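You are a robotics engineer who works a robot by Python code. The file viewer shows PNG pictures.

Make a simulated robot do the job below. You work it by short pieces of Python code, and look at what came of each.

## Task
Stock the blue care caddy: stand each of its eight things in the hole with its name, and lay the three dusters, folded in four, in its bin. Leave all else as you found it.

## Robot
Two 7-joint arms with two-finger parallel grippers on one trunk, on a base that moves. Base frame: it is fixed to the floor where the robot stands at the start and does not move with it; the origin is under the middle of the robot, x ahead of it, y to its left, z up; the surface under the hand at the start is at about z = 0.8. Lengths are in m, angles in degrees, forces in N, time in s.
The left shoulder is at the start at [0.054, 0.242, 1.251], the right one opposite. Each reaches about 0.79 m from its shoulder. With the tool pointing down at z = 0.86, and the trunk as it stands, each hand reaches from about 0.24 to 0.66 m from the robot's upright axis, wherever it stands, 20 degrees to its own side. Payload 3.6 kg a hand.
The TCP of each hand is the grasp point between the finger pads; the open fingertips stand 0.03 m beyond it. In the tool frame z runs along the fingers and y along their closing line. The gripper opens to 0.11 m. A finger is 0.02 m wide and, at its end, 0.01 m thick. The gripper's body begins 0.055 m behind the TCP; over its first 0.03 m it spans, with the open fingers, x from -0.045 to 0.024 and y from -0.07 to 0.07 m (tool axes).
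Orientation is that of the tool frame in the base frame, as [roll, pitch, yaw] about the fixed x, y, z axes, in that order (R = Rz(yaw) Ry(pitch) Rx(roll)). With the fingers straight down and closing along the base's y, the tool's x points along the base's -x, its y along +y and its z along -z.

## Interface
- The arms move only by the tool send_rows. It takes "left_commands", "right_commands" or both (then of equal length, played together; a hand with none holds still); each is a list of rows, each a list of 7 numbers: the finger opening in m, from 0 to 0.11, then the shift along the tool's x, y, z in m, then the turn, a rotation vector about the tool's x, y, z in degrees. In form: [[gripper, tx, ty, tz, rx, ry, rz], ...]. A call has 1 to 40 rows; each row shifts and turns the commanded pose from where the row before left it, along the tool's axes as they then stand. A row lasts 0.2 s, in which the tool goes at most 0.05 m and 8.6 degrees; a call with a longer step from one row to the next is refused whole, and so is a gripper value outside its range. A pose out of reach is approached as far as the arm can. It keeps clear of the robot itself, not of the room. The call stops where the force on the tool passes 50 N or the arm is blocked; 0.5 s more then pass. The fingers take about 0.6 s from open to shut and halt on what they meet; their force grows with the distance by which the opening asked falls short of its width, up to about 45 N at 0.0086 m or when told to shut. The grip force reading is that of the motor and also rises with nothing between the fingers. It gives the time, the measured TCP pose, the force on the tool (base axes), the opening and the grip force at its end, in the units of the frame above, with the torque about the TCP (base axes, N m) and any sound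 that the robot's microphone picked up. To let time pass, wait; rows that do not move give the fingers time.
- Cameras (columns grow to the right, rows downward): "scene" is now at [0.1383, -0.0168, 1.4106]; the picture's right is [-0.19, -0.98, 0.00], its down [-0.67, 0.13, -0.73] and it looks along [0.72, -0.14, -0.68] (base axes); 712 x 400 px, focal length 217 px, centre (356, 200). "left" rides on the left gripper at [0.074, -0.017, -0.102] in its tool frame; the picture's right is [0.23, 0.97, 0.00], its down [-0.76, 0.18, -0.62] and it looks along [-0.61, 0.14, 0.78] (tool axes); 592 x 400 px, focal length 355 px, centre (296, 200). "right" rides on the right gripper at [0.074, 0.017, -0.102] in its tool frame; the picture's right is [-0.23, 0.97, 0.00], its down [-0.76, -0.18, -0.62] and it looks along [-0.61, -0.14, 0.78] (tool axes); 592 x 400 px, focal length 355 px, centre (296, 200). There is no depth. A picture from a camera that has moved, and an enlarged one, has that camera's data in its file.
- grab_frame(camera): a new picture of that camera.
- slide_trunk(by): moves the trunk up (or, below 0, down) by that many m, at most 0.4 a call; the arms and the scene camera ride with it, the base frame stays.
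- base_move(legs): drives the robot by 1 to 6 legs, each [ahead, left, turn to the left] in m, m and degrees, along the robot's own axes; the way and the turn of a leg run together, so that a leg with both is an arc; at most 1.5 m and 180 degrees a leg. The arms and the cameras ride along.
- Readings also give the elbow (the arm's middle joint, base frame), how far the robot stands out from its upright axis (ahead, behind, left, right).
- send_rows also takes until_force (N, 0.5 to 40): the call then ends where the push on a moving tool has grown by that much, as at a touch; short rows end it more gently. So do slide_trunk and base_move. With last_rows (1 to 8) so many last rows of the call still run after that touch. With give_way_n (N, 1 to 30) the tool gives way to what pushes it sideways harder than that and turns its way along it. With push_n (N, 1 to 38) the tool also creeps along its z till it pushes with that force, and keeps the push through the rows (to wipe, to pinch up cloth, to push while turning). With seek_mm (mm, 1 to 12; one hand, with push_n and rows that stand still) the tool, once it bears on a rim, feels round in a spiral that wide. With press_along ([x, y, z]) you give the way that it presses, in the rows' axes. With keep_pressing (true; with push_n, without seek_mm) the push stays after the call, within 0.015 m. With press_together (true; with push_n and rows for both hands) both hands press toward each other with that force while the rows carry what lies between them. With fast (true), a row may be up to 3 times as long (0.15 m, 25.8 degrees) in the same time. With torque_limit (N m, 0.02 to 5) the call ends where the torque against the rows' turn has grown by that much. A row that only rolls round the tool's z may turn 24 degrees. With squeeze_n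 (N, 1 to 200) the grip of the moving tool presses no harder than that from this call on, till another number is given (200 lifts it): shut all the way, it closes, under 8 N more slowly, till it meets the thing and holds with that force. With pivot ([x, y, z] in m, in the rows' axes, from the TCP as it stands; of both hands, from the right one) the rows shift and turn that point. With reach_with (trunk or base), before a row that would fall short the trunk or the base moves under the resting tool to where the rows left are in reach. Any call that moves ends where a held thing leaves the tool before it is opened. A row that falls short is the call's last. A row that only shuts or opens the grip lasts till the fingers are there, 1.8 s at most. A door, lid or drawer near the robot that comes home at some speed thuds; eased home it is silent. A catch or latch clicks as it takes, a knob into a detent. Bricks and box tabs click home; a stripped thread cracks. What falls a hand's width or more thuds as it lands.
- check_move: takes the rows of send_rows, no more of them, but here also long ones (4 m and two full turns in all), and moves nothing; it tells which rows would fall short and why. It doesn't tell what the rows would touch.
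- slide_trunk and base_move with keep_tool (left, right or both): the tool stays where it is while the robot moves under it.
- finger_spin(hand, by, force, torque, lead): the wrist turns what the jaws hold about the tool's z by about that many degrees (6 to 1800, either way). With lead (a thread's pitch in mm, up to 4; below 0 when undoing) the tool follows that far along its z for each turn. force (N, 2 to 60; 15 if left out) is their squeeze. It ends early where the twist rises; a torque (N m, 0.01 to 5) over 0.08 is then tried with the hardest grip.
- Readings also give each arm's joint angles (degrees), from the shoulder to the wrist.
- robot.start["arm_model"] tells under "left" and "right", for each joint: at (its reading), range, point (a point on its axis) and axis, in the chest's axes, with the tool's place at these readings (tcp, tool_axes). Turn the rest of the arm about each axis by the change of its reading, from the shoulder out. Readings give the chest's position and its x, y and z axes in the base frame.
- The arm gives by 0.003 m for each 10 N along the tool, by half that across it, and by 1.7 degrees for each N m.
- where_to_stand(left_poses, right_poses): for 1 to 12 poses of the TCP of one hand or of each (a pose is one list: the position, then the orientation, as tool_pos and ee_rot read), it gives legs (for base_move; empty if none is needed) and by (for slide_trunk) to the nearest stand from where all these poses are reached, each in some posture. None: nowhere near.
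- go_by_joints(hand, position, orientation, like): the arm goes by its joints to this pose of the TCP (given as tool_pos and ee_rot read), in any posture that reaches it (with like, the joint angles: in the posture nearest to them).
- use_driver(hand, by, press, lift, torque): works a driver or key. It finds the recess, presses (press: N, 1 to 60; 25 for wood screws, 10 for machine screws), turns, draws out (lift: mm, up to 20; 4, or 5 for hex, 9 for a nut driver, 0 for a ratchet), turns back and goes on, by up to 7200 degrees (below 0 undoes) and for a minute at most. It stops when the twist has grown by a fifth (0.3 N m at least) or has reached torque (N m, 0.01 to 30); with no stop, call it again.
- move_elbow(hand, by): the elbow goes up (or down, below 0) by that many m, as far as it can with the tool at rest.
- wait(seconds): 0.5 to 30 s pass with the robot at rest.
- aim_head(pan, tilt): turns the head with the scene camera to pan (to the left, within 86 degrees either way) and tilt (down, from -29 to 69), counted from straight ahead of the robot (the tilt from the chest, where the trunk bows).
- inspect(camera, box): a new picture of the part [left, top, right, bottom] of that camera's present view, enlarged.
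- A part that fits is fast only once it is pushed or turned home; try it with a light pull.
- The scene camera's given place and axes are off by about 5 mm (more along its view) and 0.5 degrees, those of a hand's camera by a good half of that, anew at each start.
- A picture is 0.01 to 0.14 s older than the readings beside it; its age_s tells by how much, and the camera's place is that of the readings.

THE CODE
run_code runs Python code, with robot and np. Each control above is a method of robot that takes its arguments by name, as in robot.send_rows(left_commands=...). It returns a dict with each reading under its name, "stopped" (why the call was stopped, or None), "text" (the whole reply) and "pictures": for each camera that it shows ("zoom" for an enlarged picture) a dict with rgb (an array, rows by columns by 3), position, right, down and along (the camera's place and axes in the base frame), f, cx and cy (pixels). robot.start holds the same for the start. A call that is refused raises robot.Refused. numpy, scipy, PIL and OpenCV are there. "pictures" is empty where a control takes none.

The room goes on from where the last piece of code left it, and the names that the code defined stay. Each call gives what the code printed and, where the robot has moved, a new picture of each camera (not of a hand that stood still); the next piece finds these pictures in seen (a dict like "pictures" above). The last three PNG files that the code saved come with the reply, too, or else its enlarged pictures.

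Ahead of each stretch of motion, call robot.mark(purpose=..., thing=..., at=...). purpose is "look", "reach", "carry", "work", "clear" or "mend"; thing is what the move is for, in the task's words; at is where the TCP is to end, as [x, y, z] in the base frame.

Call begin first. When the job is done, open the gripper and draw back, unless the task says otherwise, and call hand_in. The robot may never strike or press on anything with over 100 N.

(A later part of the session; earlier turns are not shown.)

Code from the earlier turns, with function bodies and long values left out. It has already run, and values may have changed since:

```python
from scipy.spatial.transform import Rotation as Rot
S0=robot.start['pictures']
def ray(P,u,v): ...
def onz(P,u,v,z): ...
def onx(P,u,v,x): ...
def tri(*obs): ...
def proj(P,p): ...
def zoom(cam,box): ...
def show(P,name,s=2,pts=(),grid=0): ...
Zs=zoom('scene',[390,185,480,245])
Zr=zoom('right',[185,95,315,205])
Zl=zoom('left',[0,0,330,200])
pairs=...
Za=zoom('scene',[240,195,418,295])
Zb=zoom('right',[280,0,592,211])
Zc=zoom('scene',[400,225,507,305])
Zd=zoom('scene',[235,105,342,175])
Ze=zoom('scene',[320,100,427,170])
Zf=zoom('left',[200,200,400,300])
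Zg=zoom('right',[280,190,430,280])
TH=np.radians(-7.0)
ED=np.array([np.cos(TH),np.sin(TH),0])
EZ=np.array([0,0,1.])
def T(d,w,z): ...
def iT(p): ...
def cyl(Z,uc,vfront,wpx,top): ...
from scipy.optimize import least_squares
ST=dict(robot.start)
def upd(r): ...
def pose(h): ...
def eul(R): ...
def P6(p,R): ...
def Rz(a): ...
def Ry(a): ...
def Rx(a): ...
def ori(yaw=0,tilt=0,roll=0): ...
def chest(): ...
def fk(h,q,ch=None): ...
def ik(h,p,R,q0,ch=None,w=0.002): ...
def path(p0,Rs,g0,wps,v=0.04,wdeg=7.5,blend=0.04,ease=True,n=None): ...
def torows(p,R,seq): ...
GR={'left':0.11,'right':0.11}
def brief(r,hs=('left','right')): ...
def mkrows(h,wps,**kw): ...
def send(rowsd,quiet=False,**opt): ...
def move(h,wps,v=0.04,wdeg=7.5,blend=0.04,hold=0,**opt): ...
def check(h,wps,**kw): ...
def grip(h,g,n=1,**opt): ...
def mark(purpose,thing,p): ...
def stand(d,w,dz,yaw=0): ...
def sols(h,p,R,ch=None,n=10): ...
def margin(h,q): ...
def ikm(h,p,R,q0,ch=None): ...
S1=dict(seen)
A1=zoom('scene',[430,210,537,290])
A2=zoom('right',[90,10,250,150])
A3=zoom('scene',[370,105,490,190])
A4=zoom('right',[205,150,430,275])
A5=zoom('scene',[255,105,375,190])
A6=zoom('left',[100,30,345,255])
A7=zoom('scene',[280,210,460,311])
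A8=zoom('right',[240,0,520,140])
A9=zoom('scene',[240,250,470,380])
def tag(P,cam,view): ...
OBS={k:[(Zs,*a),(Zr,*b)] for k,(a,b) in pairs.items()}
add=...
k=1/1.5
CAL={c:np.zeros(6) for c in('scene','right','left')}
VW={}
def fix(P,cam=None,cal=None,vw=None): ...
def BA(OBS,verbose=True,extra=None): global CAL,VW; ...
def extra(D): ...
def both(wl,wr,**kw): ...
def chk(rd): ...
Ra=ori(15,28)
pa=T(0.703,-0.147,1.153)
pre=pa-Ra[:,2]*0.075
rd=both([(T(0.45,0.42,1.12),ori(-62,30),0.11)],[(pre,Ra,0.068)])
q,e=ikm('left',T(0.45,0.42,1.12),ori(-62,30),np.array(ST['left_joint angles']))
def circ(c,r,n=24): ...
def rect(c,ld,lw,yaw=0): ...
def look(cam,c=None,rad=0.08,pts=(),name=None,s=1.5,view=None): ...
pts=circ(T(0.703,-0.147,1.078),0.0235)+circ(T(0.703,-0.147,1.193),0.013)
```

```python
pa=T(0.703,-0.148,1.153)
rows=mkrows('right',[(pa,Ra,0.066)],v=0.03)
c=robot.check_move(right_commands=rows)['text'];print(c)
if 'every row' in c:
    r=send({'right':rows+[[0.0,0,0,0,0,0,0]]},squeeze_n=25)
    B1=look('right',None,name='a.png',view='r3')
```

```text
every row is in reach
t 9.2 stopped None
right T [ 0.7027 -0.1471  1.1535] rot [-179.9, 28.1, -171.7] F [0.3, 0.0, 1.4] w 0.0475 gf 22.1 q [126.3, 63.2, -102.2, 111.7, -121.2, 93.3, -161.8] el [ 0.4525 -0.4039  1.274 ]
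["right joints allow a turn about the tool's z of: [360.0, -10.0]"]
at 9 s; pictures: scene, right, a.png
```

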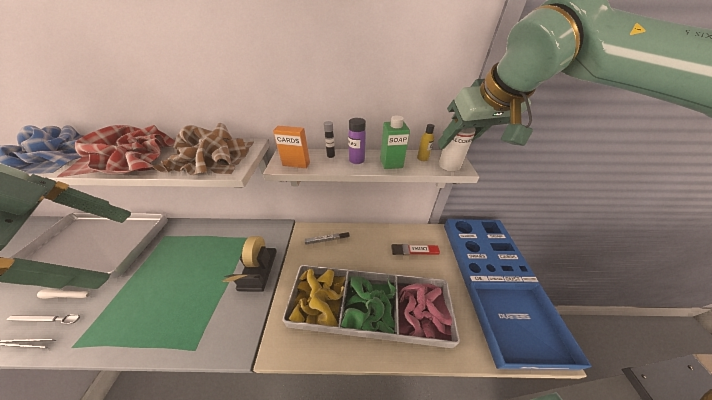

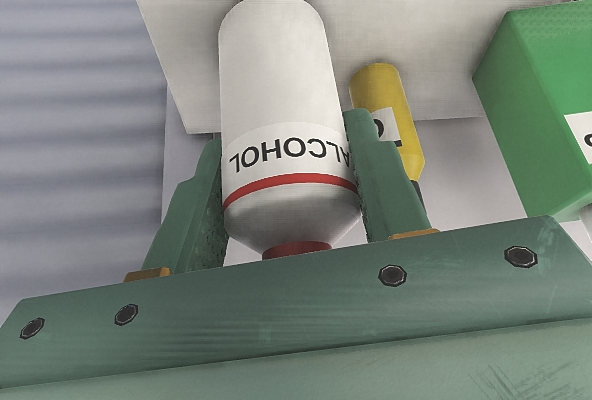

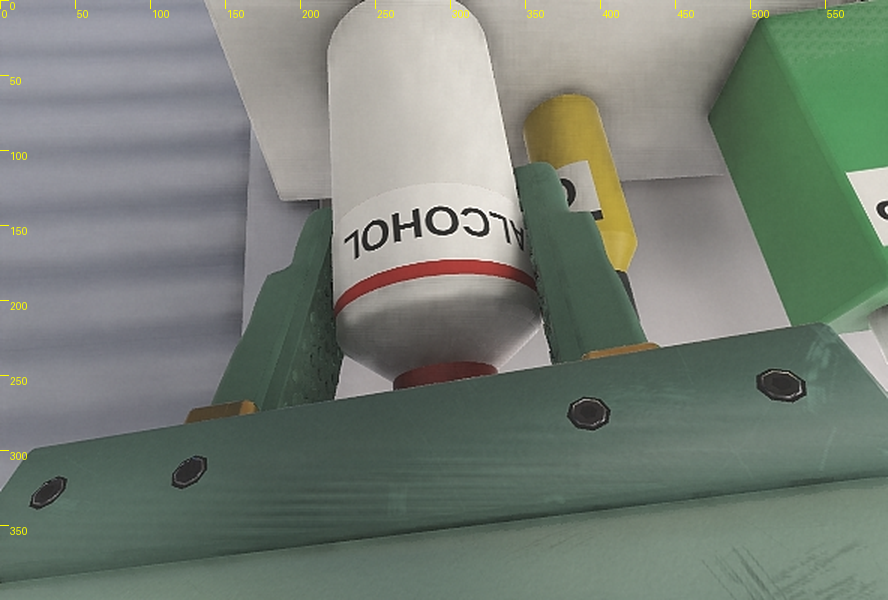

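```python
ZC=0.8342;ZS=1.078;ZT=0.797
def held(base,Robj=None,h='right'):
    p,R=pose(h);Robj=Rz(np.degrees(TH)) if Robj is None else Robj
    return {'t':R.T@(np.array(base)-p),'R':R.T@Robj}
def toolfor(H,base,Robj):
    R=Robj@H['R'].T;return np.array(base)-R@H['t'],R
def objnow(H,h='right'):
    p,R=pose(h);return p+R@H['t'],R@H['R']
def RT(yaw=0):return Rz(np.degrees(TH)+yaw)
def simarm(h,wps,**kw):
    p,R=pose(h);q=np.array(ST[h+'_joint angles']);out=[]
    for a,B,g in path(p,R,GR[h],wps,**kw):
        q,e=ikm(h,a,B,q);pts=fk(h,q)[2];out.append((q,e,pts,a,B))
    return out
def boxdist(p,lo,hi):
    x=iT(p);return float(np.linalg.norm(np.maximum(0,np.maximum(lo-x,x-hi))))
OBST={'shelf':(np.array([0.661,-0.197,1.058]),np.array([0.78,0.268,1.078])),'tshelf':(np.array([0.61,0.284,1.08]),np.array([0.78,1.0,1.15])),'wall':(np.array([0.775,-0.24,0.7]),np.array([0.9,1.0,2.0]))}
def handpts(h,p,R,g=0.06):
    sy=0.017 if h=='right' else -0.017
    L=[([x,y,z],0.0) for x in(-0.045,0.024) for y in(-0.07,0,0.07) for z in(-0.055,-0.085)]+[([0,0,z],0.047) for z in(-0.11,-0.14,-0.17)]+[([0.074,sy,-0.11],0.028)]
    return [(p+R@np.array(a),r) for a,r in L]
def clear(h,wps,obst=None,**kw):
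    out=simarm(h,wps,**kw);res={}
    for i,(q,e,pts,a,B) in enumerate(out):
        S=handpts(h,a,B)+[(pts[5],0.05)]+[(pts[3]+(pts[5]-pts[3])*t,0.05) for t in(0,.25,.5,.75)]
        for k,(lo,hi) in (obst or OBST).items():
            m=min((boxdist(x,lo,hi)-r,j) for j,(x,r) in enumerate(S))
            if k not in res or m[0]<res[k][0]:res[k]=(round(m[0],3),'row',i,'pt',m[1])
    print(len(out),'rows',res,'ikerr',round(max(o[1] for o in out),4),'minmargin',round(min(margin(h,o[0]) for o in out)),'end q',out[-1][0].round())
H=held(T(0.703,-0.147,ZS));p0,Rg=pose('right')
hole=T(0.7289,-0.2685,ZC)
p1,R1=toolfor(H,hole+EZ*0.012,RT(-10))
wps=[(p0+EZ*0.028,Rg,0),(T(0.69,-0.31,1.175),R1,0),(T(0.705,-0.30,1.0),R1,0),(p1+EZ*0.02,R1,0),(p1,R1,0)]
clear('right',wps);check('right',wps)
```

```text
13 rows {'shelf': (0.017, 'row', 10, 'pt', 5), 'tshelf': (0.373, 'row', 0, 'pt', 4), 'wall': (0.039, 'row', 12, 'pt', 4)} ikerr 0.0047 minmargin 0 end q [  97.   74. -110.  104. -133.   58. -147.]
right hand would fall short: row 6 (row 6: joint 1, 3, 7 at its end (1 is at the shoulder); short by 0.019 m and 0.0 degrees; another posture of the arm reaches the last pose; with reach_with the robot looks for a place from which the rows are in reach)
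at 9 s; pictures: scene
```

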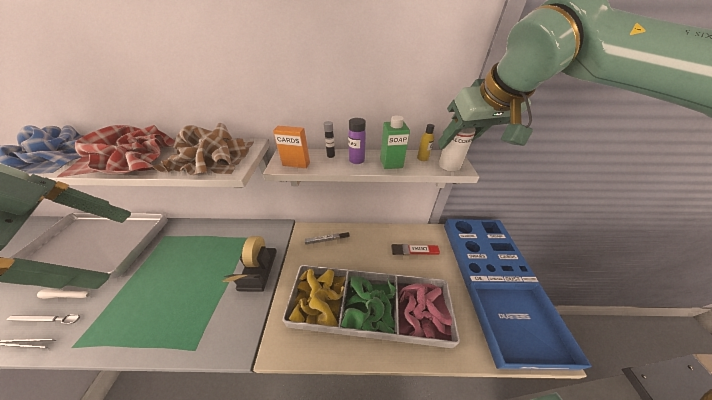

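```python
p1,R1=toolfor(H,hole+EZ*0.012,RT(-15))
Rm=toolfor(H,hole,RT(-35))[1]
wps=[(p0+EZ*0.026,Rg,0),(T(0.685,-0.285,1.175),Rm,0),(T(0.69,-0.30,1.02),Rm,0),(p1+EZ*0.02,R1,0),(p1,R1,0)]
clear('right',wps);check('right',wps)
for o in simarm('right',wps):print(o[0].round(),iT(o[3]))
```

```text
14 rows {'shelf': (0.011, 'row', 10, 'pt', 11), 'tshelf': (0.372, 'row', 0, 'pt', 4), 'wall': (0.033, 'row', 12, 'pt', 4)} ikerr 0.0 minmargin 10 end q [  96.   73. -109.  104. -137.   61. -141.]
every row is in reach
[ 136.   61. -111.  110. -116.   91. -162.] [ 0.7025 -0.148   1.1732]
[ 137.   64. -111.  111. -119.   95. -160.] [ 0.6995 -0.1715  1.1787]
[ 137.   67. -110.  112. -124.  100. -157.] [ 0.6959 -0.1996  1.1778]
[ 137.   70. -110.  112. -128.  105. -155.] [ 0.6923 -0.2278  1.1769]
[ 138.   72. -110.  112. -132.  109. -154.] [ 0.6887 -0.2559  1.1759]
[ 137.   75. -110.  112. -137.  112. -151.] [ 0.6863 -0.278   1.1659]
[ 133.   78. -109.  114. -138.  109. -149.] [ 0.6862 -0.2885  1.1383]
[ 126.   80. -108.  116. -140.  103. -145.] [ 0.6874 -0.2922  1.1005]
[ 118.   81. -107.  116. -141.   97. -141.] [ 0.6886 -0.2959  1.0626]
[ 111.   81. -106.  116. -143.   91. -136.] [ 0.6924 -0.2965  1.0267]
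[ 106.   80. -106.  113. -141.   82. -137.] [ 0.7021 -0.29    0.9956]
[ 102.   77. -107.  110. -138.   73. -140.] [ 0.7158 -0.2789  0.9676]
[  99.   74. -109.  105. -136.   64. -143.] [ 0.7281 -0.2688  0.9385]
[  96.   73. -109.  104. -137.   61. -141.] [ 0.7286 -0.2685  0.9217]
at 9 s; pictures: scene
```

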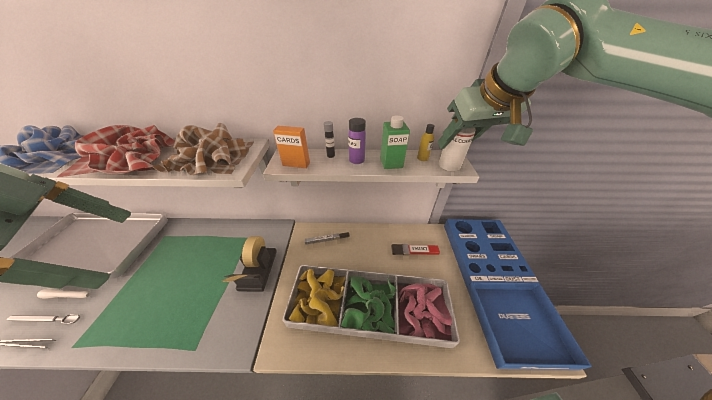

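```python
wps=[(p0+EZ*0.026,Rg,0),(T(0.685,-0.30,1.175),Rm,0),(T(0.685,-0.32,1.0),Rm,0),(p1+EZ*0.018,R1,0),(p1,R1,0)]
clear('right',wps)
def go(h,wps,v=0.04,wdeg=7.5,blend=0.04,hold=0,tail=(),**opt):
    rows=mkrows(h,wps,v=v,wdeg=wdeg,blend=blend)
    c=robot.check_move(**{h+'_commands':rows[:40]})['text']
    if 'every row' not in c: raise Exception(c)
    rows+=[[rows[-1][0],0,0,0,0,0,0] for _ in range(hold)]+[list(t) for t in tail]
    return send({h:rows},**opt)
mark('carry','alcohol',p1-EZ*0.045)
r=go('right',wps)
def views(c,pts,rad=0.06):
    global V1,V2,V3
    V1=look('right',c,rad,pts,'a.png');V2=look('scene',c,rad,pts,'b.png',view='s1');V3=look('left',c,rad,pts,'c.png')
b,Ro=objnow(H)
views(hole+EZ*0.01,circ(b,0.024)+circ(hole,0.026))
```

```text
14 rows {'shelf': (0.021, 'row', 11, 'pt', 5), 'tshelf': (0.373, 'row', 0, 'pt', 4), 'wall': (0.033, 'row', 13, 'pt', 4)} ikerr 0.0 minmargin 10 end q [  96.   73. -109.  104. -137.   61. -141.]
t 13.1 stopped None
right T [ 0.728  -0.2675  0.922 ] rot [-179.8, 28.0, 173.3] F [-0.2, -0.1, -1.5] w 0.0475 gf 22.2 q [106.0, 72.1, -120.7, 104.6, -134.6, 58.0, -137.3] el [ 0.4302 -0.4338  1.2032]
["right joints allow a turn about the tool's z of: [320.0, -40.0]"]
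at 13 s; pictures: scene, right, a.png, b.png, c.png
```

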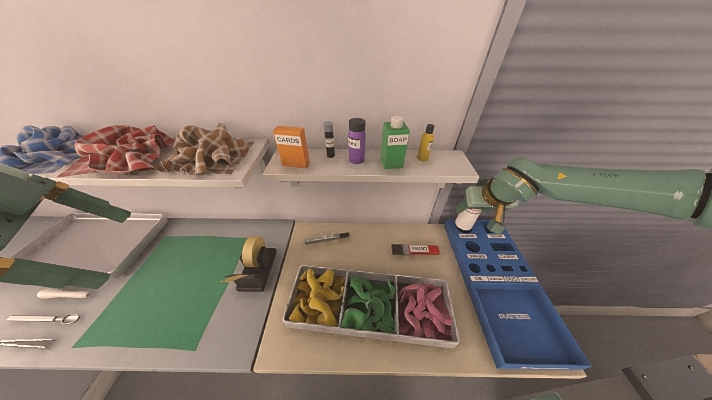

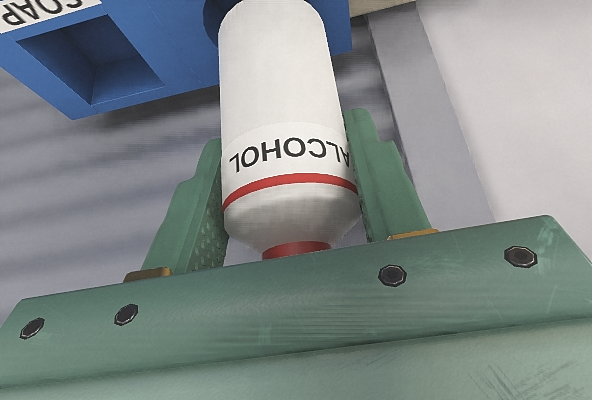

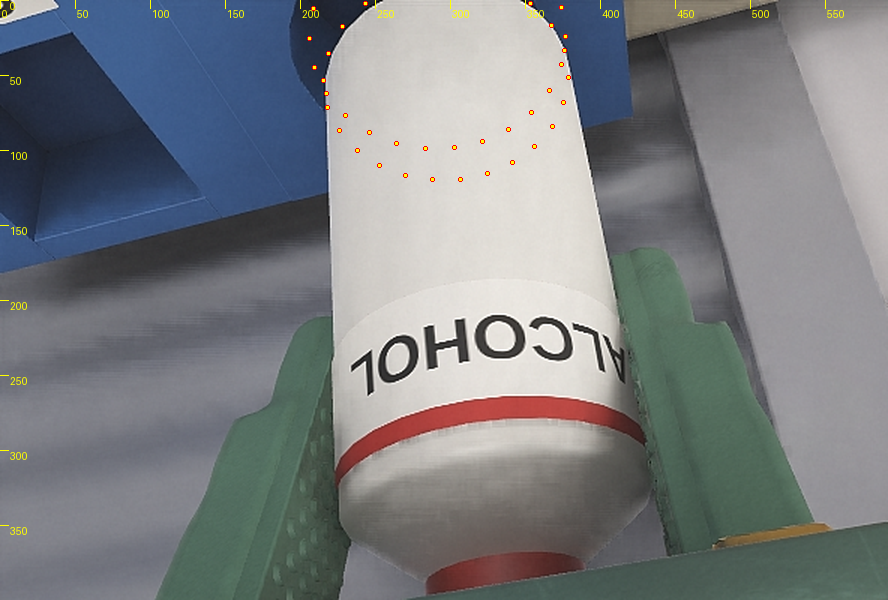

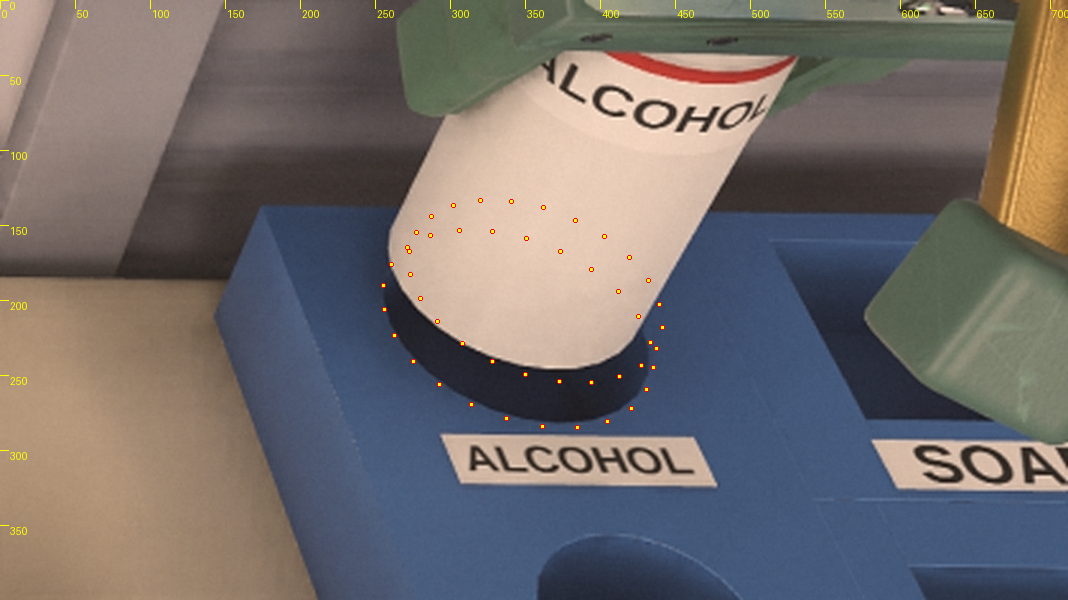

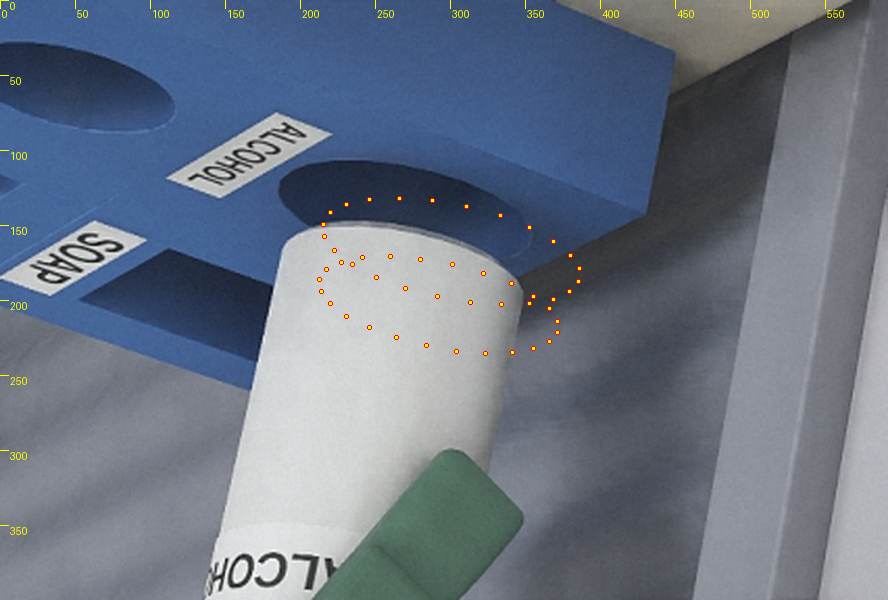

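```python
L1=tag(zoom('left',[135,140,245,214]),'left','l2');L2=tag(zoom('left',[195,60,370,178]),'left','l2');L3=tag(zoom('left',[80,0,310,155]),'left','l2')
show(L1,'a.png',1.5,grid=50);show(L2,'b.png',1.5,grid=50);show(L3,'c.png',1.5,grid=50)
```

```text
at 13 s; pictures: a.png, b.png, c.png
```

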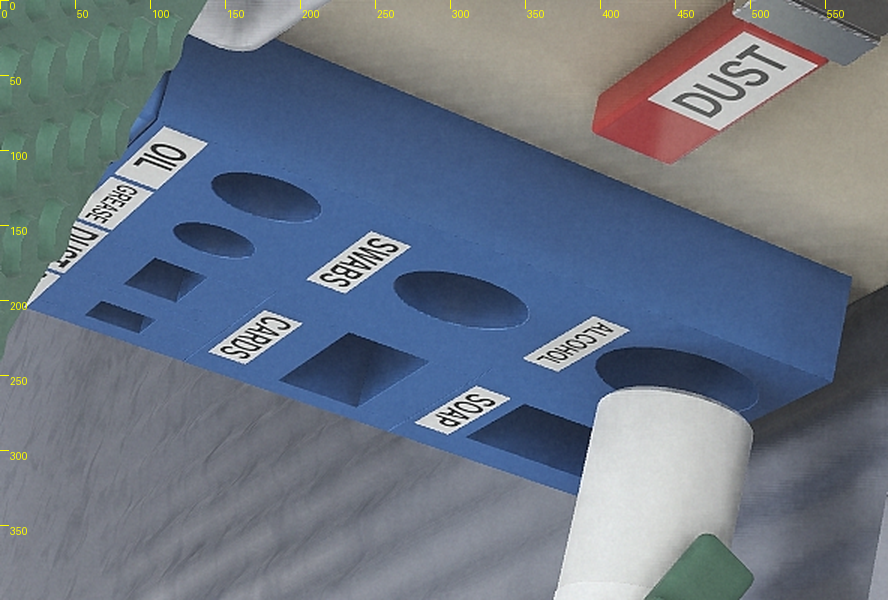

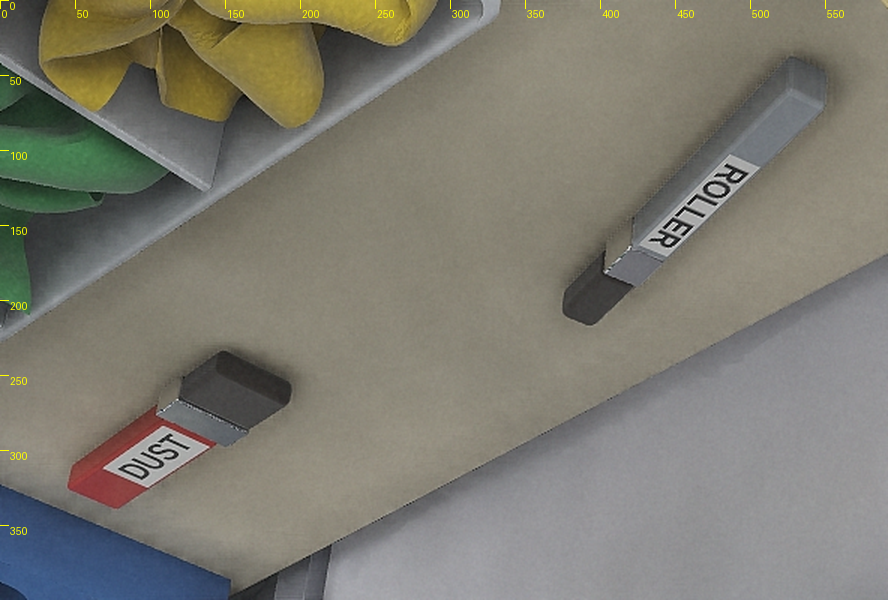

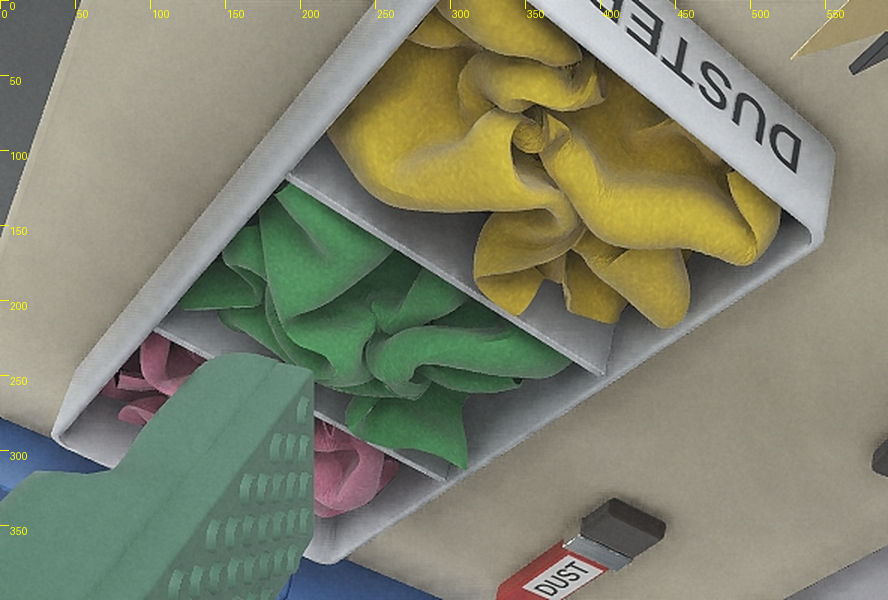

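```python
def addobs(P,dct,s=1.5):
    for n,(u,v) in dct.items():OBS.setdefault(n,[]).append((P,u/s,v/s))
addobs(L1,{'oil':(266,197),'grease':(214,240),'swabs':(461,299),'c_fl':(833,380),'cards_nl':(351,333),'cards_fl':(428,361),'cards_fr':(357,406),'cards_nr':(279,379),
'dust_nl':(158,258),'dust_fl':(207,277),'dust_fr':(175,301),'dust_nr':(124,283),'rol_nl':(102,301),'rol_fl':(154,319),'rol_fr':(137,333),'rol_nr':(85,315),'soap_nl':(526,405),'soap_nr':(467,436),
'dlab1':(817,62),'dlab2':(720,130),'dlab3':(649,99),'dlab4':(745,31)})
addobs(L2,{'rlab1':(760,168),'rlab2':(667,258)})
addobs(L3,{'div1':(603,374),'div1n':(288,177),'div2':(446,480),'div2n':(156,329)})
tag(V3,'left','l2');tag(V1,'right','r4')
addobs(V1,{'soap_fl':(205,197),'soap_fr':(35,241),'c_fl':(632,116)})
addobs(B1,{'soap_bl':(862,88)} if False else {})
D=BA(OBS,extra=extra)
def rimfit(obs,r,c0):
    def f(x):
        res=[]
        for P,pts in obs:
            F=fix(P)
            cs=np.array([proj(F,p) for p in circ(x,r,720)])
            res+=[np.linalg.norm(cs-np.array(p)/1.5,axis=1).min() for p in pts]
        return res
    o=least_squares(f,c0,diff_step=None,x_scale=0.001);return o.x,np.round(o.fun,1)
```

```text
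scene [-0.02 -0.03 -0.21] [ 2.2  5.1 -1.4]
right [0.11 0.01 0.04] [ 4.3 -2.2 -4.5]
left [-0.09 -0.1  -0.05] [-1.   0.  -2.6]
l0 [-0.1   0.13  0.01] [-0.9 -1.6  1. ]
l1 [-0.16  0.03 -0.08] [ 0.9 -1.4 -1. ]
l2 [-0.21 -0.31  0.17] [2.4 1.1 0.3]
r0 [-0.04  0.09  0.08] [-1.1  0.8  0.3]
r1 [-0.02 -0.    0.08] [-0.8 -0.5 -0.9]
r4 [ 0.18 -0.05 -0.12] [0.7 2.1 0.9]
s0 [0.   0.01 0.  ] [-0.3  0.2  0.1]
s1 [-0.   -0.01  0.  ] [ 0.2 -0.2 -0.2]
alc [ 0.7267 -0.2687  0.833 ] [0.5, 0.1, 0.2, 0.5]
swabs [ 0.6543 -0.2695  0.8328] [0.3, 0.3, 0.6, 0.3, 0.5]
oil [ 0.5868 -0.2501  0.8331] [0.6, 0.1, 0.3, 0.3, 0.3]
grease [ 0.5872 -0.2927  0.833 ] [0.5, 0.2, 0.3, 0.3, 0.2]
soap_fl [ 0.7517 -0.3306  0.8329] [0.9, 0.6, 0.7, 0.3, 0.5]
soap_fr [ 0.7519 -0.3776  0.833 ] [0.9, 0.2, 0.6, 2.0, 1.2]
soap_nl [ 0.7042 -0.3294  0.8332] [1.4, 1.6, 1.5, 1.4, 1.0]
soap_nr [ 0.7049 -0.3773  0.8326] [0.6, 0.6, 0.2, 0.8, 0.6]
cards_fl [ 0.6683 -0.3244  0.833 ] [0.5, 0.4, 0.7, 1.6, 0.6]
cards_fr [ 0.6691 -0.3847  0.8328] [0.4, 0.4, 0.4, 0.2, 0.7]
cards_nl [ 0.6418 -0.3238  0.833 ] [0.4, 0.8, 0.6, 0.7, 0.9]
cards_nr [ 0.642  -0.3849  0.8327] [1.0, 0.5, 0.7, 0.1, 0.5]
dust_fl [ 0.5955 -0.3214  0.8331] [0.7, 0.4, 0.2, 0.7, 0.2]
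dust_fr [ 0.5957 -0.3499  0.8329] [0.1, 0.6, 0.6, 0.5, 0.7]
dust_nl [ 0.5799 -0.321   0.8329] [0.2, 0.3, 0.3, 1.0, 0.7]
dust_nr [ 0.5797 -0.3499  0.8329] [0.7, 0.6, 0.4, 0.4, 0.1]
rol_fl [ 0.5961 -0.3701  0.833 ] [0.5, 0.4, 0.2, 0.5, 0.7]
rol_fr [ 0.5964 -0.3867  0.833 ] [0.4, 0.4, 0.4, 0.2, 0.8]
rol_nl [ 0.5794 -0.3697  0.833 ] [0.7, 0.2, 0.2, 0.2, 0.5]
rol_nr [ 0.5794 -0.3866  0.833 ] [0.4, 0.1, 0.4, 0.5, 0.5]
c_fl [ 0.7587 -0.2263  0.8326] [0.3, 0.9, 0.5, 3.3, 0.5, 0.9]
c_fr [ 0.7592 -0.3961  0.8329] [0.5, 0.7, 0.9, 0.5]
shelfR [ 0.662  -0.1964  1.0772] [0.5, 0.4, 0.9, 0.2]
shelfL [0.6575 0.2672 1.0781] [0.7, 0.7, 1.1, 0.5]
tshelfR [0.6082 0.2844 1.1014] [0.3, 0.4]
soap_bl [0.6824 0.0053 1.0782] [0.1, 0.3, 0.3]
soap_br [ 0.6884 -0.0373  1.0783] [0.2, 0.6, 0.5]
soap_lab_tl [0.6829 0.0039 1.1581] [1.4, 0.4, 0.5]
soap_lab_bl [0.6816 0.0033 1.1369] [0.5, 0.4, 0.0]
soap_lab_br [ 0.6872 -0.0366  1.1372] [0.7, 0.5, 0.3]
cards_bl [0.6881 0.2328 1.0793] [0.4, 0.4, 0.6]
cards_br [0.6806 0.1769 1.0789] [0.7, 0.4, 0.7]
cards_lab_br [0.6795 0.1791 1.1342] [0.3, 0.8, 0.4]
cards_lab_tr [0.68   0.1787 1.1543] [0.3, 1.0, 0.5]
alc_cap [ 0.7007 -0.1472  1.1931] [0.6, 0.5]
oil_cap [ 0.7298 -0.0894  1.1587] [0.2, 0.2]
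soap_cap [ 0.7092 -0.0134  1.1821] [0.9, 0.8]
swabs_cap [0.7192 0.0663 1.171 ] [0.0, 0.0]
grease_cap [0.7371 0.129  1.1579] [0.2, 0.2]
soap_tl [0.691  0.004  1.1633] [2.0, 1.5]
soap_tr [ 0.6889 -0.0374  1.1674] [0.3, 0.2]
soap_tbl [0.726  0.0109 1.166 ] [0.0, 0.0]
cards_tr [0.6887 0.1801 1.1578] [1.2, 1.1]
cards_tbr [0.7121 0.1764 1.158 ] [0.4, 0.4]
tableFL [0.7631 0.274  0.7977] [0.7, 0.6, 0.7, 1.3]
div1 [0.5678 0.0867 0.835 ] [0.2, 0.5, 2.2, 0.2, 1.3, 0.2]
div2 [ 0.557  -0.0388  0.8351] [2.3, 0.4, 1.3, 0.6, 0.8, 1.0]
div1n [0.4373 0.0971 0.8355] [0.1, 0.6, 0.8, 0.4]
div2n [ 0.4261 -0.0272  0.8356] [1.1, 0.4, 0.6, 0.4]
dlab1 [ 0.6706 -0.0944  0.8096] [0.4, 1.7, 0.2, 0.6, 1.0, 1.2]
dlab2 [ 0.6717 -0.1493  0.8097] [0.3, 1.2, 0.8, 0.7, 0.1, 0.1]
dlab3 [ 0.6494 -0.1487  0.8101] [0.5, 1.9, 1.0, 0.7, 0.2, 0.3]
dlab4 [ 0.6486 -0.0941  0.8102] [1.9, 0.8, 2.2, 1.1, 0.9, 0.5]
rlab1 [0.6927 0.1949 0.8116] [0.5, 1.7, 0.8, 0.9, 0.4]
rlab2 [0.7065 0.1408 0.8106] [1.0, 1.4, 1.0, 0.7, 0.4]
at 13 s; pictures: none, as the robot has not moved
```

```python
x,e=rimfit([(V2,[(388,245),(400,284),(440,323),(500,356),(560,368),(610,359)]),(V3,[(283,245),(310,227),(360,221),(420,230),(480,256),(520,286)])],0.0238,b)
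print(iT(x),e,iT(b),iT(D['alc']))
ZC=0.833
for P,n in((V1,'a.png'),(V2,'b.png'),(V3,'c.png')):show(fix(P),n,1.5,circ(x,0.0238)+circ(D['alc'],0.0257))
```

```text
[ 0.7274 -0.2638  0.8475] [2.  0.8 2.2 1.8 0.7 0.5 1.1 0.9 2.1 1.6 1.8 0.3] [ 0.7282 -0.2676  0.8465] [ 0.7267 -0.2687  0.833 ]
at 13 s; pictures: a.png, b.png, c.png
```

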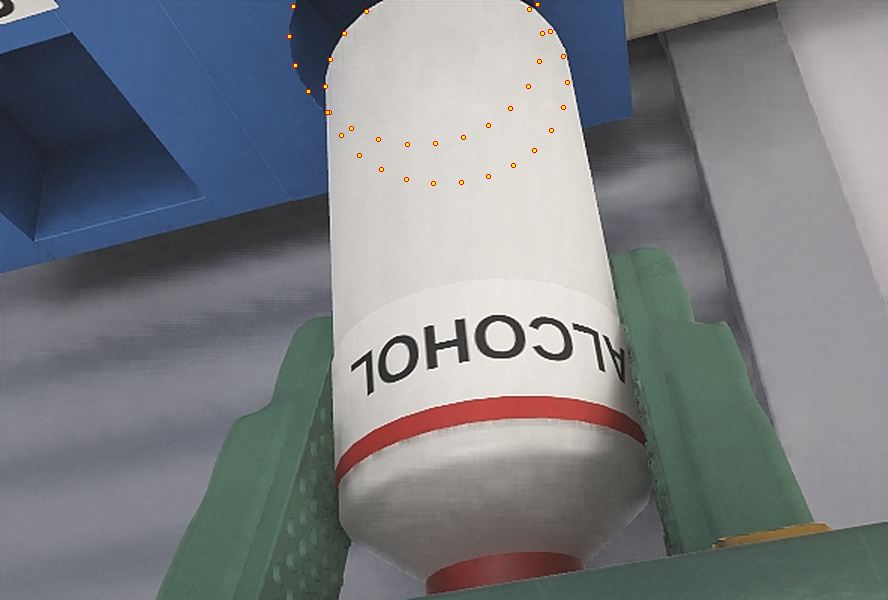

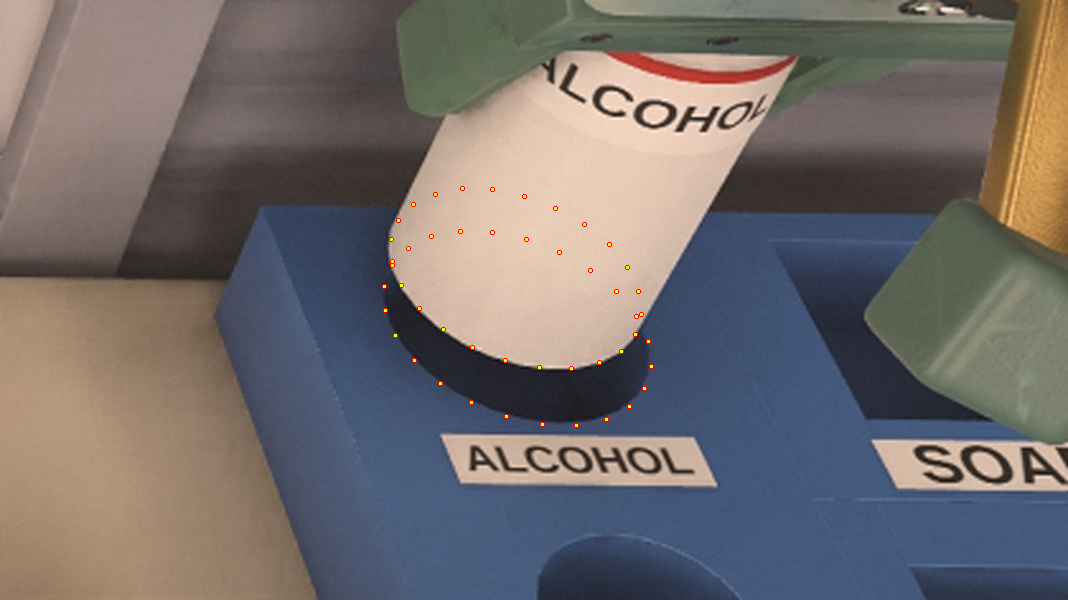

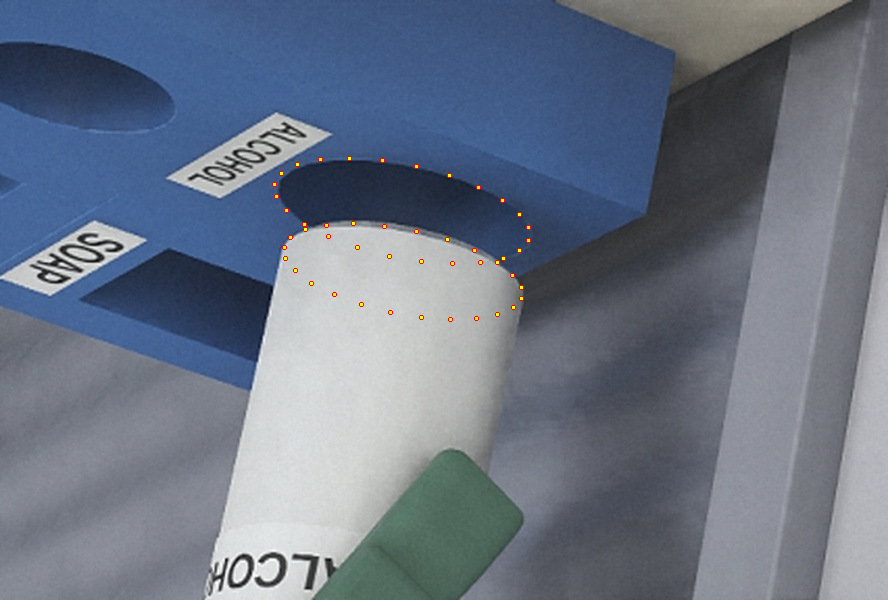

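```python
def insert(delta,gap,depth=0.04,force=6,h='right',dR=None):
    p,R=pose(h);d=np.array([delta[0],delta[1],0]);R2=R if dR is None else dR@R
    seq=[(p+d-EZ*gap*0.35,R2,0)];z=gap*0.35
    while z<gap+depth-1e-6:
        z=min(z+0.006,gap+depth);seq.append((p+d-EZ*z,R2,0))
    r=send({h:torows(p,R,seq)},until_force=force)
    print('sank below rim',round(p[2]-pose(h)[0][2]-gap,4));return r
r=insert(D['alc']-x,x[2]-ZC,0.038)
V3=look('left',D['alc']+EZ*0.02,0.07,name='c.png',view='l2')
```

```text
t 15.8 stopped stopped in row 9 (right hand): the force on the tool changed by as much as was asked; the commanded pose now lies on the row's line, as far along as the tool got
right T [ 0.7273 -0.2727  0.8794] rot [-179.7, 28.0, 173.4] F [-0.2, -0.2, -1.2] w 0.0475 gf 21.4 q [99.2, 70.1, -120.7, 100.8, -137.1, 51.3, -132.1] el [ 0.4383 -0.4267  1.189 ]
["right joints allow a turn about the tool's z of: [320.0, -50.0]", "stopped in row 9 (right hand): the force on the tool changed by as much as was asked; the commanded pose now lies on the row's line, as far along as the tool got"]
sank below rim 0.0281
at 16 s; pictures: scene, right, c.png
```

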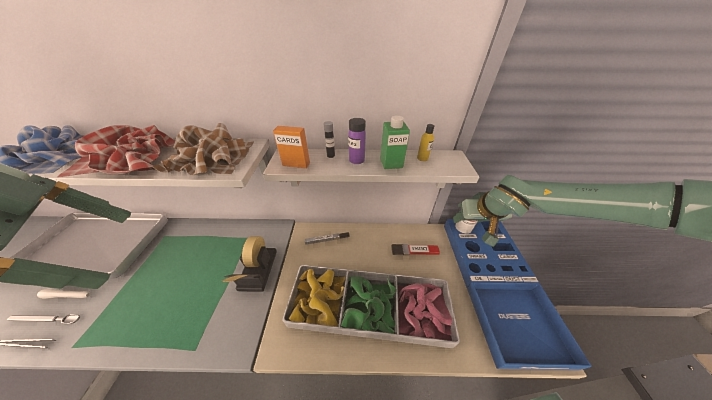

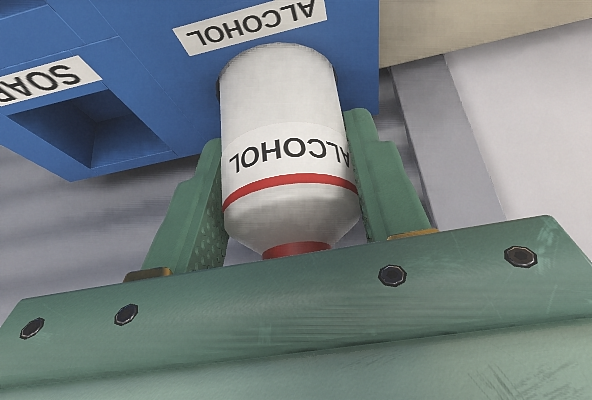

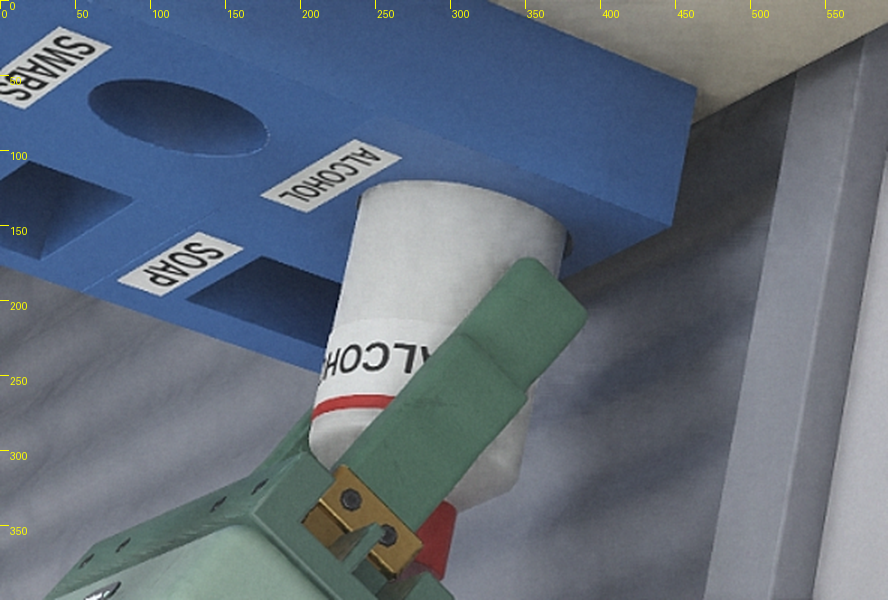

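```python
def release(g,back=0.07,h='right',thing=''):
    p,R=pose(h);mark('clear',thing,p-R[:,2]*back)
    grip(h,g,quiet=True)
    return p-R[:,2]*back,R
Rs_=ori(8,28);ps=T(0.708,-0.0132,1.150);pre=ps-Rs_[:,2]*0.07
p,R=pose('right')
wps=[(p-R[:,2]*0.085,R,0.066),(T(0.585,-0.25,1.03),ori(-5,28),0.066),(T(0.59,-0.08,1.2),Rs_,0.066),(pre-Rs_[:,2]*0.02,Rs_,0.066),(pre,Rs_,0.066)]
GR['right']=0.066;clear('right',wps,v=0.046);check('right',wps,v=0.046)
```

```text
14 rows {'shelf': (0.0, 'row', 2, 'pt', 5), 'tshelf': (0.259, 'row', 13, 'pt', 10), 'wall': (0.046, 'row', 0, 'pt', 4)} ikerr 0.0 minmargin 2 end q [ 135.   39. -104.  106. -116.   98. -141.]
every row is in reach
at 16 s; pictures: scene
```

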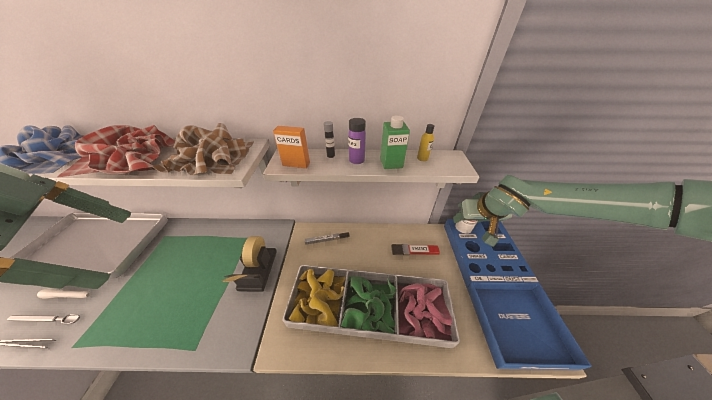

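```python
wps=[(p-ED*0.065+EZ*0.04,R,0.066),(T(0.595,-0.22,1.0),ori(-5,28),0.066),(T(0.595,-0.07,1.19),Rs_,0.066),(pre-Rs_[:,2]*0.02,Rs_,0.066),(pre,Rs_,0.066)]
clear('right',wps,v=0.046);check('right',wps,v=0.046)
```

```text
13 rows {'shelf': (0.025, 'row', 2, 'pt', 5), 'tshelf': (0.259, 'row', 12, 'pt', 10), 'wall': (0.056, 'row', 0, 'pt', 4)} ikerr 0.0 minmargin 3 end q [ 135.   39. -104.  106. -116.   98. -141.]
every row is in reach
at 16 s; pictures: scene
```

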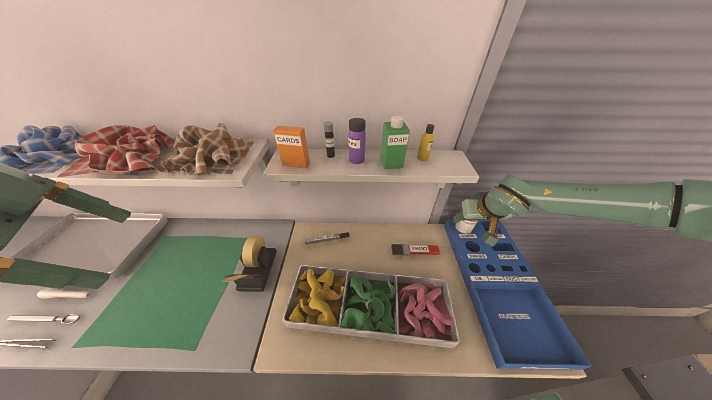

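```python
mark('clear','alcohol',wps[0][0]);grip('right',0.066,quiet=True)
mark('reach','soap',ps)
r=go('right',wps,v=0.046)
pts=rect(T(0.708,-0.0132,1.167),0.043,0.043,8)+rect(T(0.708,-0.0132,ZS),0.043,0.043,8)
B1=look('right',None,pts=pts,name='a.png');B2=look('scene',ps,0.09,pts=pts,name='b.png',view='s1')
```

```text
t 19.6 stopped None
right T [ 0.6752 -0.0194  1.2142] rot [179.9, 28.1, -179.4] F [-0.5, 0.0, 0.1] w 0.0667 gf 0.0 q [129.7, 40.2, -96.7, 105.9, -122.4, 105.4, -143.5] el [ 0.503  -0.3052  1.3337]
["right joints allow a turn about the tool's z of: [340.0, -30.0]"]
at 20 s; pictures: scene, right, a.png, b.png
```

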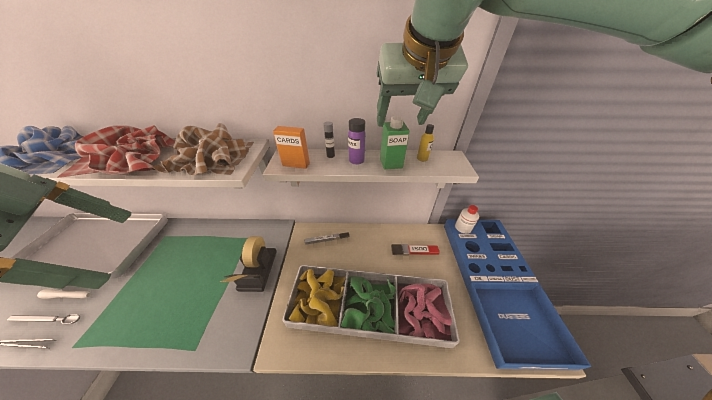

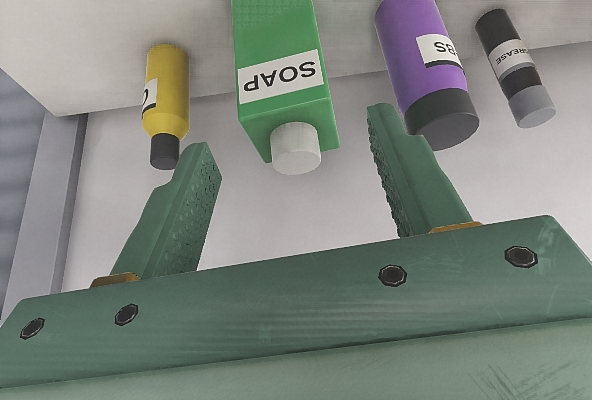

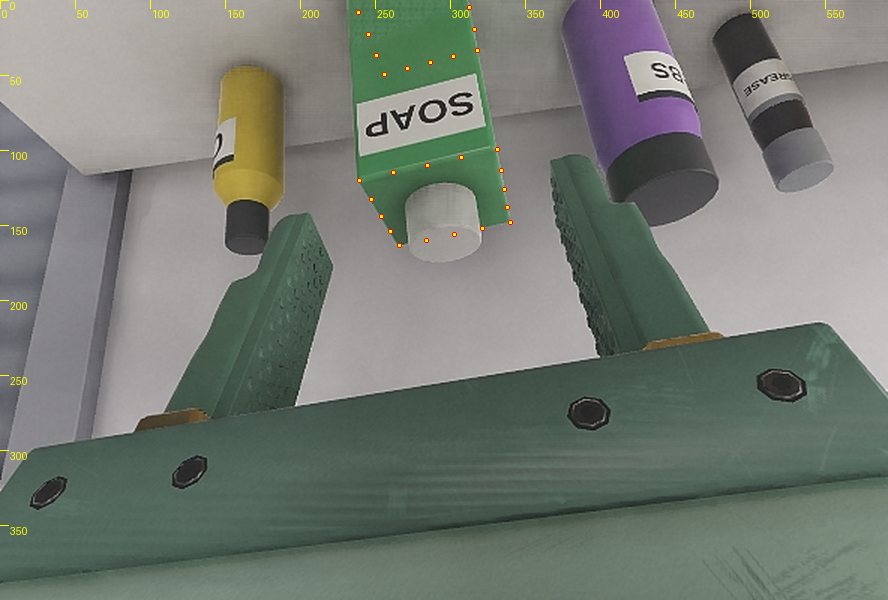

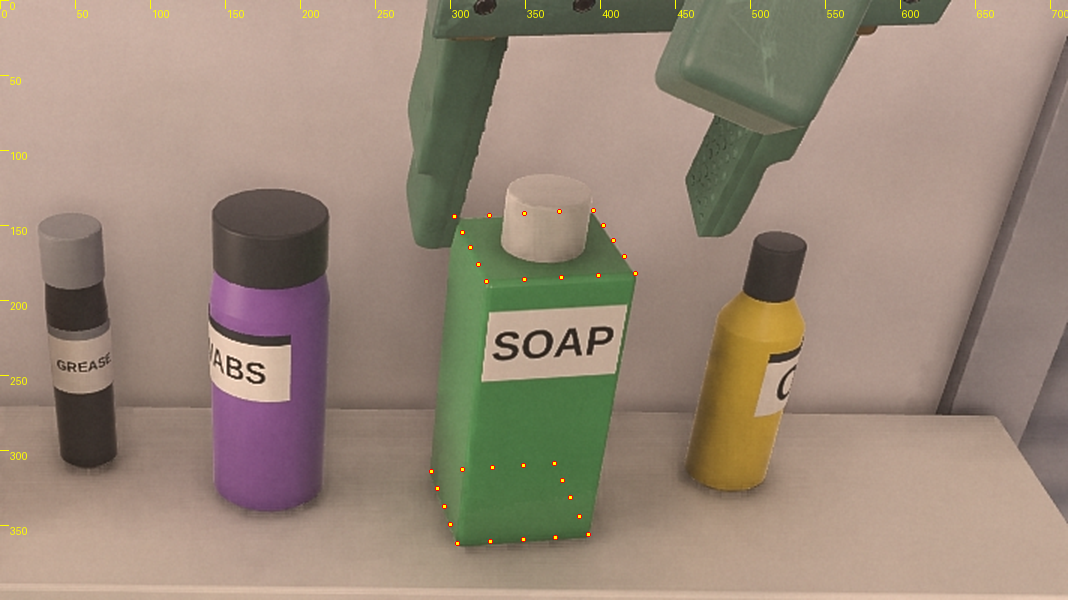

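```python
HOLE={'soap':np.mean([D['soap_'+k] for k in('fl','fr','nl','nr')],0),'cards':np.mean([D['cards_'+k] for k in('fl','fr','nl','nr')],0),
'dust':np.mean([D['dust_'+k] for k in('fl','fr','nl','nr')],0),'roller':np.mean([D['rol_'+k] for k in('fl','fr','nl','nr')],0),'swabs':D['swabs'],'oil':D['oil'],'grease':D['grease']}
CY=0.5
r=go('right',[(T(0.708,-0.0137,1.150),Rs_,0.064)],v=0.03,tail=[[0.0]*7],squeeze_n=25)
GR['right']=0
H=held(T(0.708,-0.0132,ZS),RT(8));p0,Rg=pose('right');hole=HOLE['soap']
OFF=T(0,-0.003,0)
p1,R1=toolfor(H,hole+EZ*0.012+OFF,RT(CY))
Rm=toolfor(H,hole,RT(-15))[1]
wps=[(p0+EZ*0.025-ED*0.01,Rg,0),(T(0.615,-0.04,1.175),Rg,0),(T(0.62,-0.25,1.08),Rm,0),(T(0.70,-0.355,0.98),R1,0),(p1+EZ*0.018,R1,0),(p1,R1,0)]
clear('right',wps,v=0.046);check('right',wps,v=0.046)
for o in simarm('right',wps,v=0.046):print(o[0].round(),iT(o[3]))
```

```text
t 22.4 stopped None
right T [ 0.7081 -0.0136  1.1493] rot [179.9, 28.2, -178.9] F [0.6, 0.6, 1.2] w 0.0439 gf 22.7 q [121.1, 39.7, -99.1, 104.2, -126.8, 97.0, -140.2] el [ 0.5215 -0.2988  1.3002]
["right joints allow a turn about the tool's z of: [330.0, -40.0]"]
14 rows {'shelf': (0.044, 'row', 9, 'pt', 4), 'tshelf': (0.243, 'row', 0, 'pt', 10), 'wall': (0.054, 'row', 0, 'pt', 0)} ikerr 0.0 minmargin 10 end q [  93.   81. -106.   96. -124.   53. -157.]
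every row is in reach
[ 130.   39. -107.  105. -118.   92. -138.] [ 0.6976 -0.0143  1.17  ]
[ 132.   43. -105.  114. -120.   96. -134.] [ 0.6576 -0.0265  1.1746]
[ 133.   48. -103.  123. -121.   99. -132.] [ 0.6247 -0.0461  1.1708]
[ 133.   54. -104.  128. -125.  102. -130.] [ 0.616  -0.0808  1.1565]
[ 132.   61. -106.  131. -129.  104. -131.] [ 0.6169 -0.1216  1.1381]
[ 130.   69. -107.  133. -134.  106. -133.] [ 0.6179 -0.1624  1.1196]
[ 127.   76. -107.  134. -139.  107. -135.] [ 0.6189 -0.2032  1.1012]
[ 121.   83. -104.  133. -143.  106. -138.] [ 0.6231 -0.242   1.0814]
[ 107.   88.  -94.  129. -142.   98. -144.] [ 0.6384 -0.2742  1.0569]
[  91.   90.  -84.  122. -138.   86. -149.] [ 0.6601 -0.3026  1.0299]
[  80.   90.  -78.  114. -133.   75. -156.] [ 0.6817 -0.331   1.0029]
[  88.   88.  -91.  106. -127.   65. -162.] [ 0.7038 -0.3531  0.9732]
[  95.   83. -105.   98. -125.   57. -159.] [ 0.7264 -0.357   0.9358]
[  93.   81. -106.   96. -124.   53. -157.] [ 0.7282 -0.3571  0.9162]
at 22 s; pictures: scene, right
```

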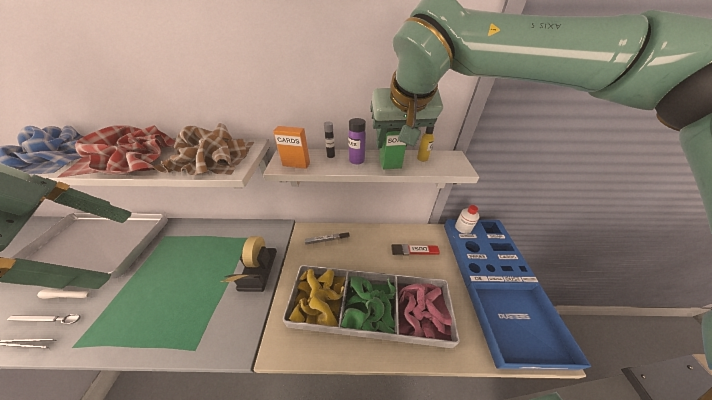

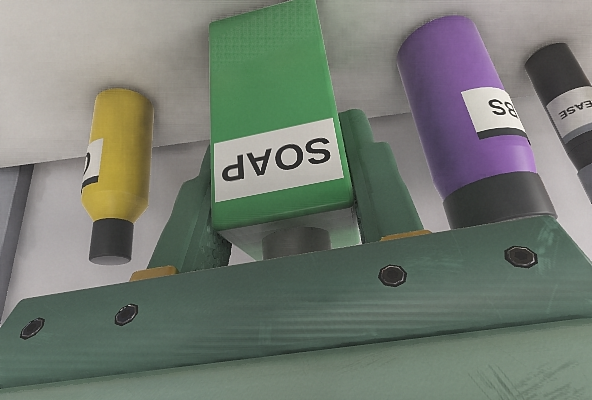

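```python
wps[1]=(T(0.61,-0.04,1.175),Rg,0);wps[2]=(T(0.612,-0.25,1.08),Rm,0)
mark('carry','soap',p1-EZ*0.042)
r=go('right',wps,v=0.046)
def views(c,pts,rad=0.06):
    global V1,V2,V3
    V1=look('right',None,rad,pts,'a.png');V2=look('scene',c,rad,pts,'b.png',view='s1');V3=look('left',c,rad,pts,'c.png',view='l2')
b,Ro=objnow(H);b=b-OFF
views(hole+EZ*0.01,rect(b,0.044,0.044,CY)+rect(hole,0.0475,0.0475,CY))
```

```text
t 25.6 stopped None
right T [ 0.7276 -0.3564  0.9152] rot [179.7, 28.2, 173.7] F [-0.1, -0.3, -1.7] w 0.0439 gf 22.8 q [109.5, 80.2, -125.3, 96.4, -121.9, 49.0, -154.5] el [ 0.3918 -0.4567  1.1989]
["right joints allow a turn about the tool's z of: [330.0, -20.0]"]
at 26 s; pictures: scene, right, a.png, b.png, c.png
```

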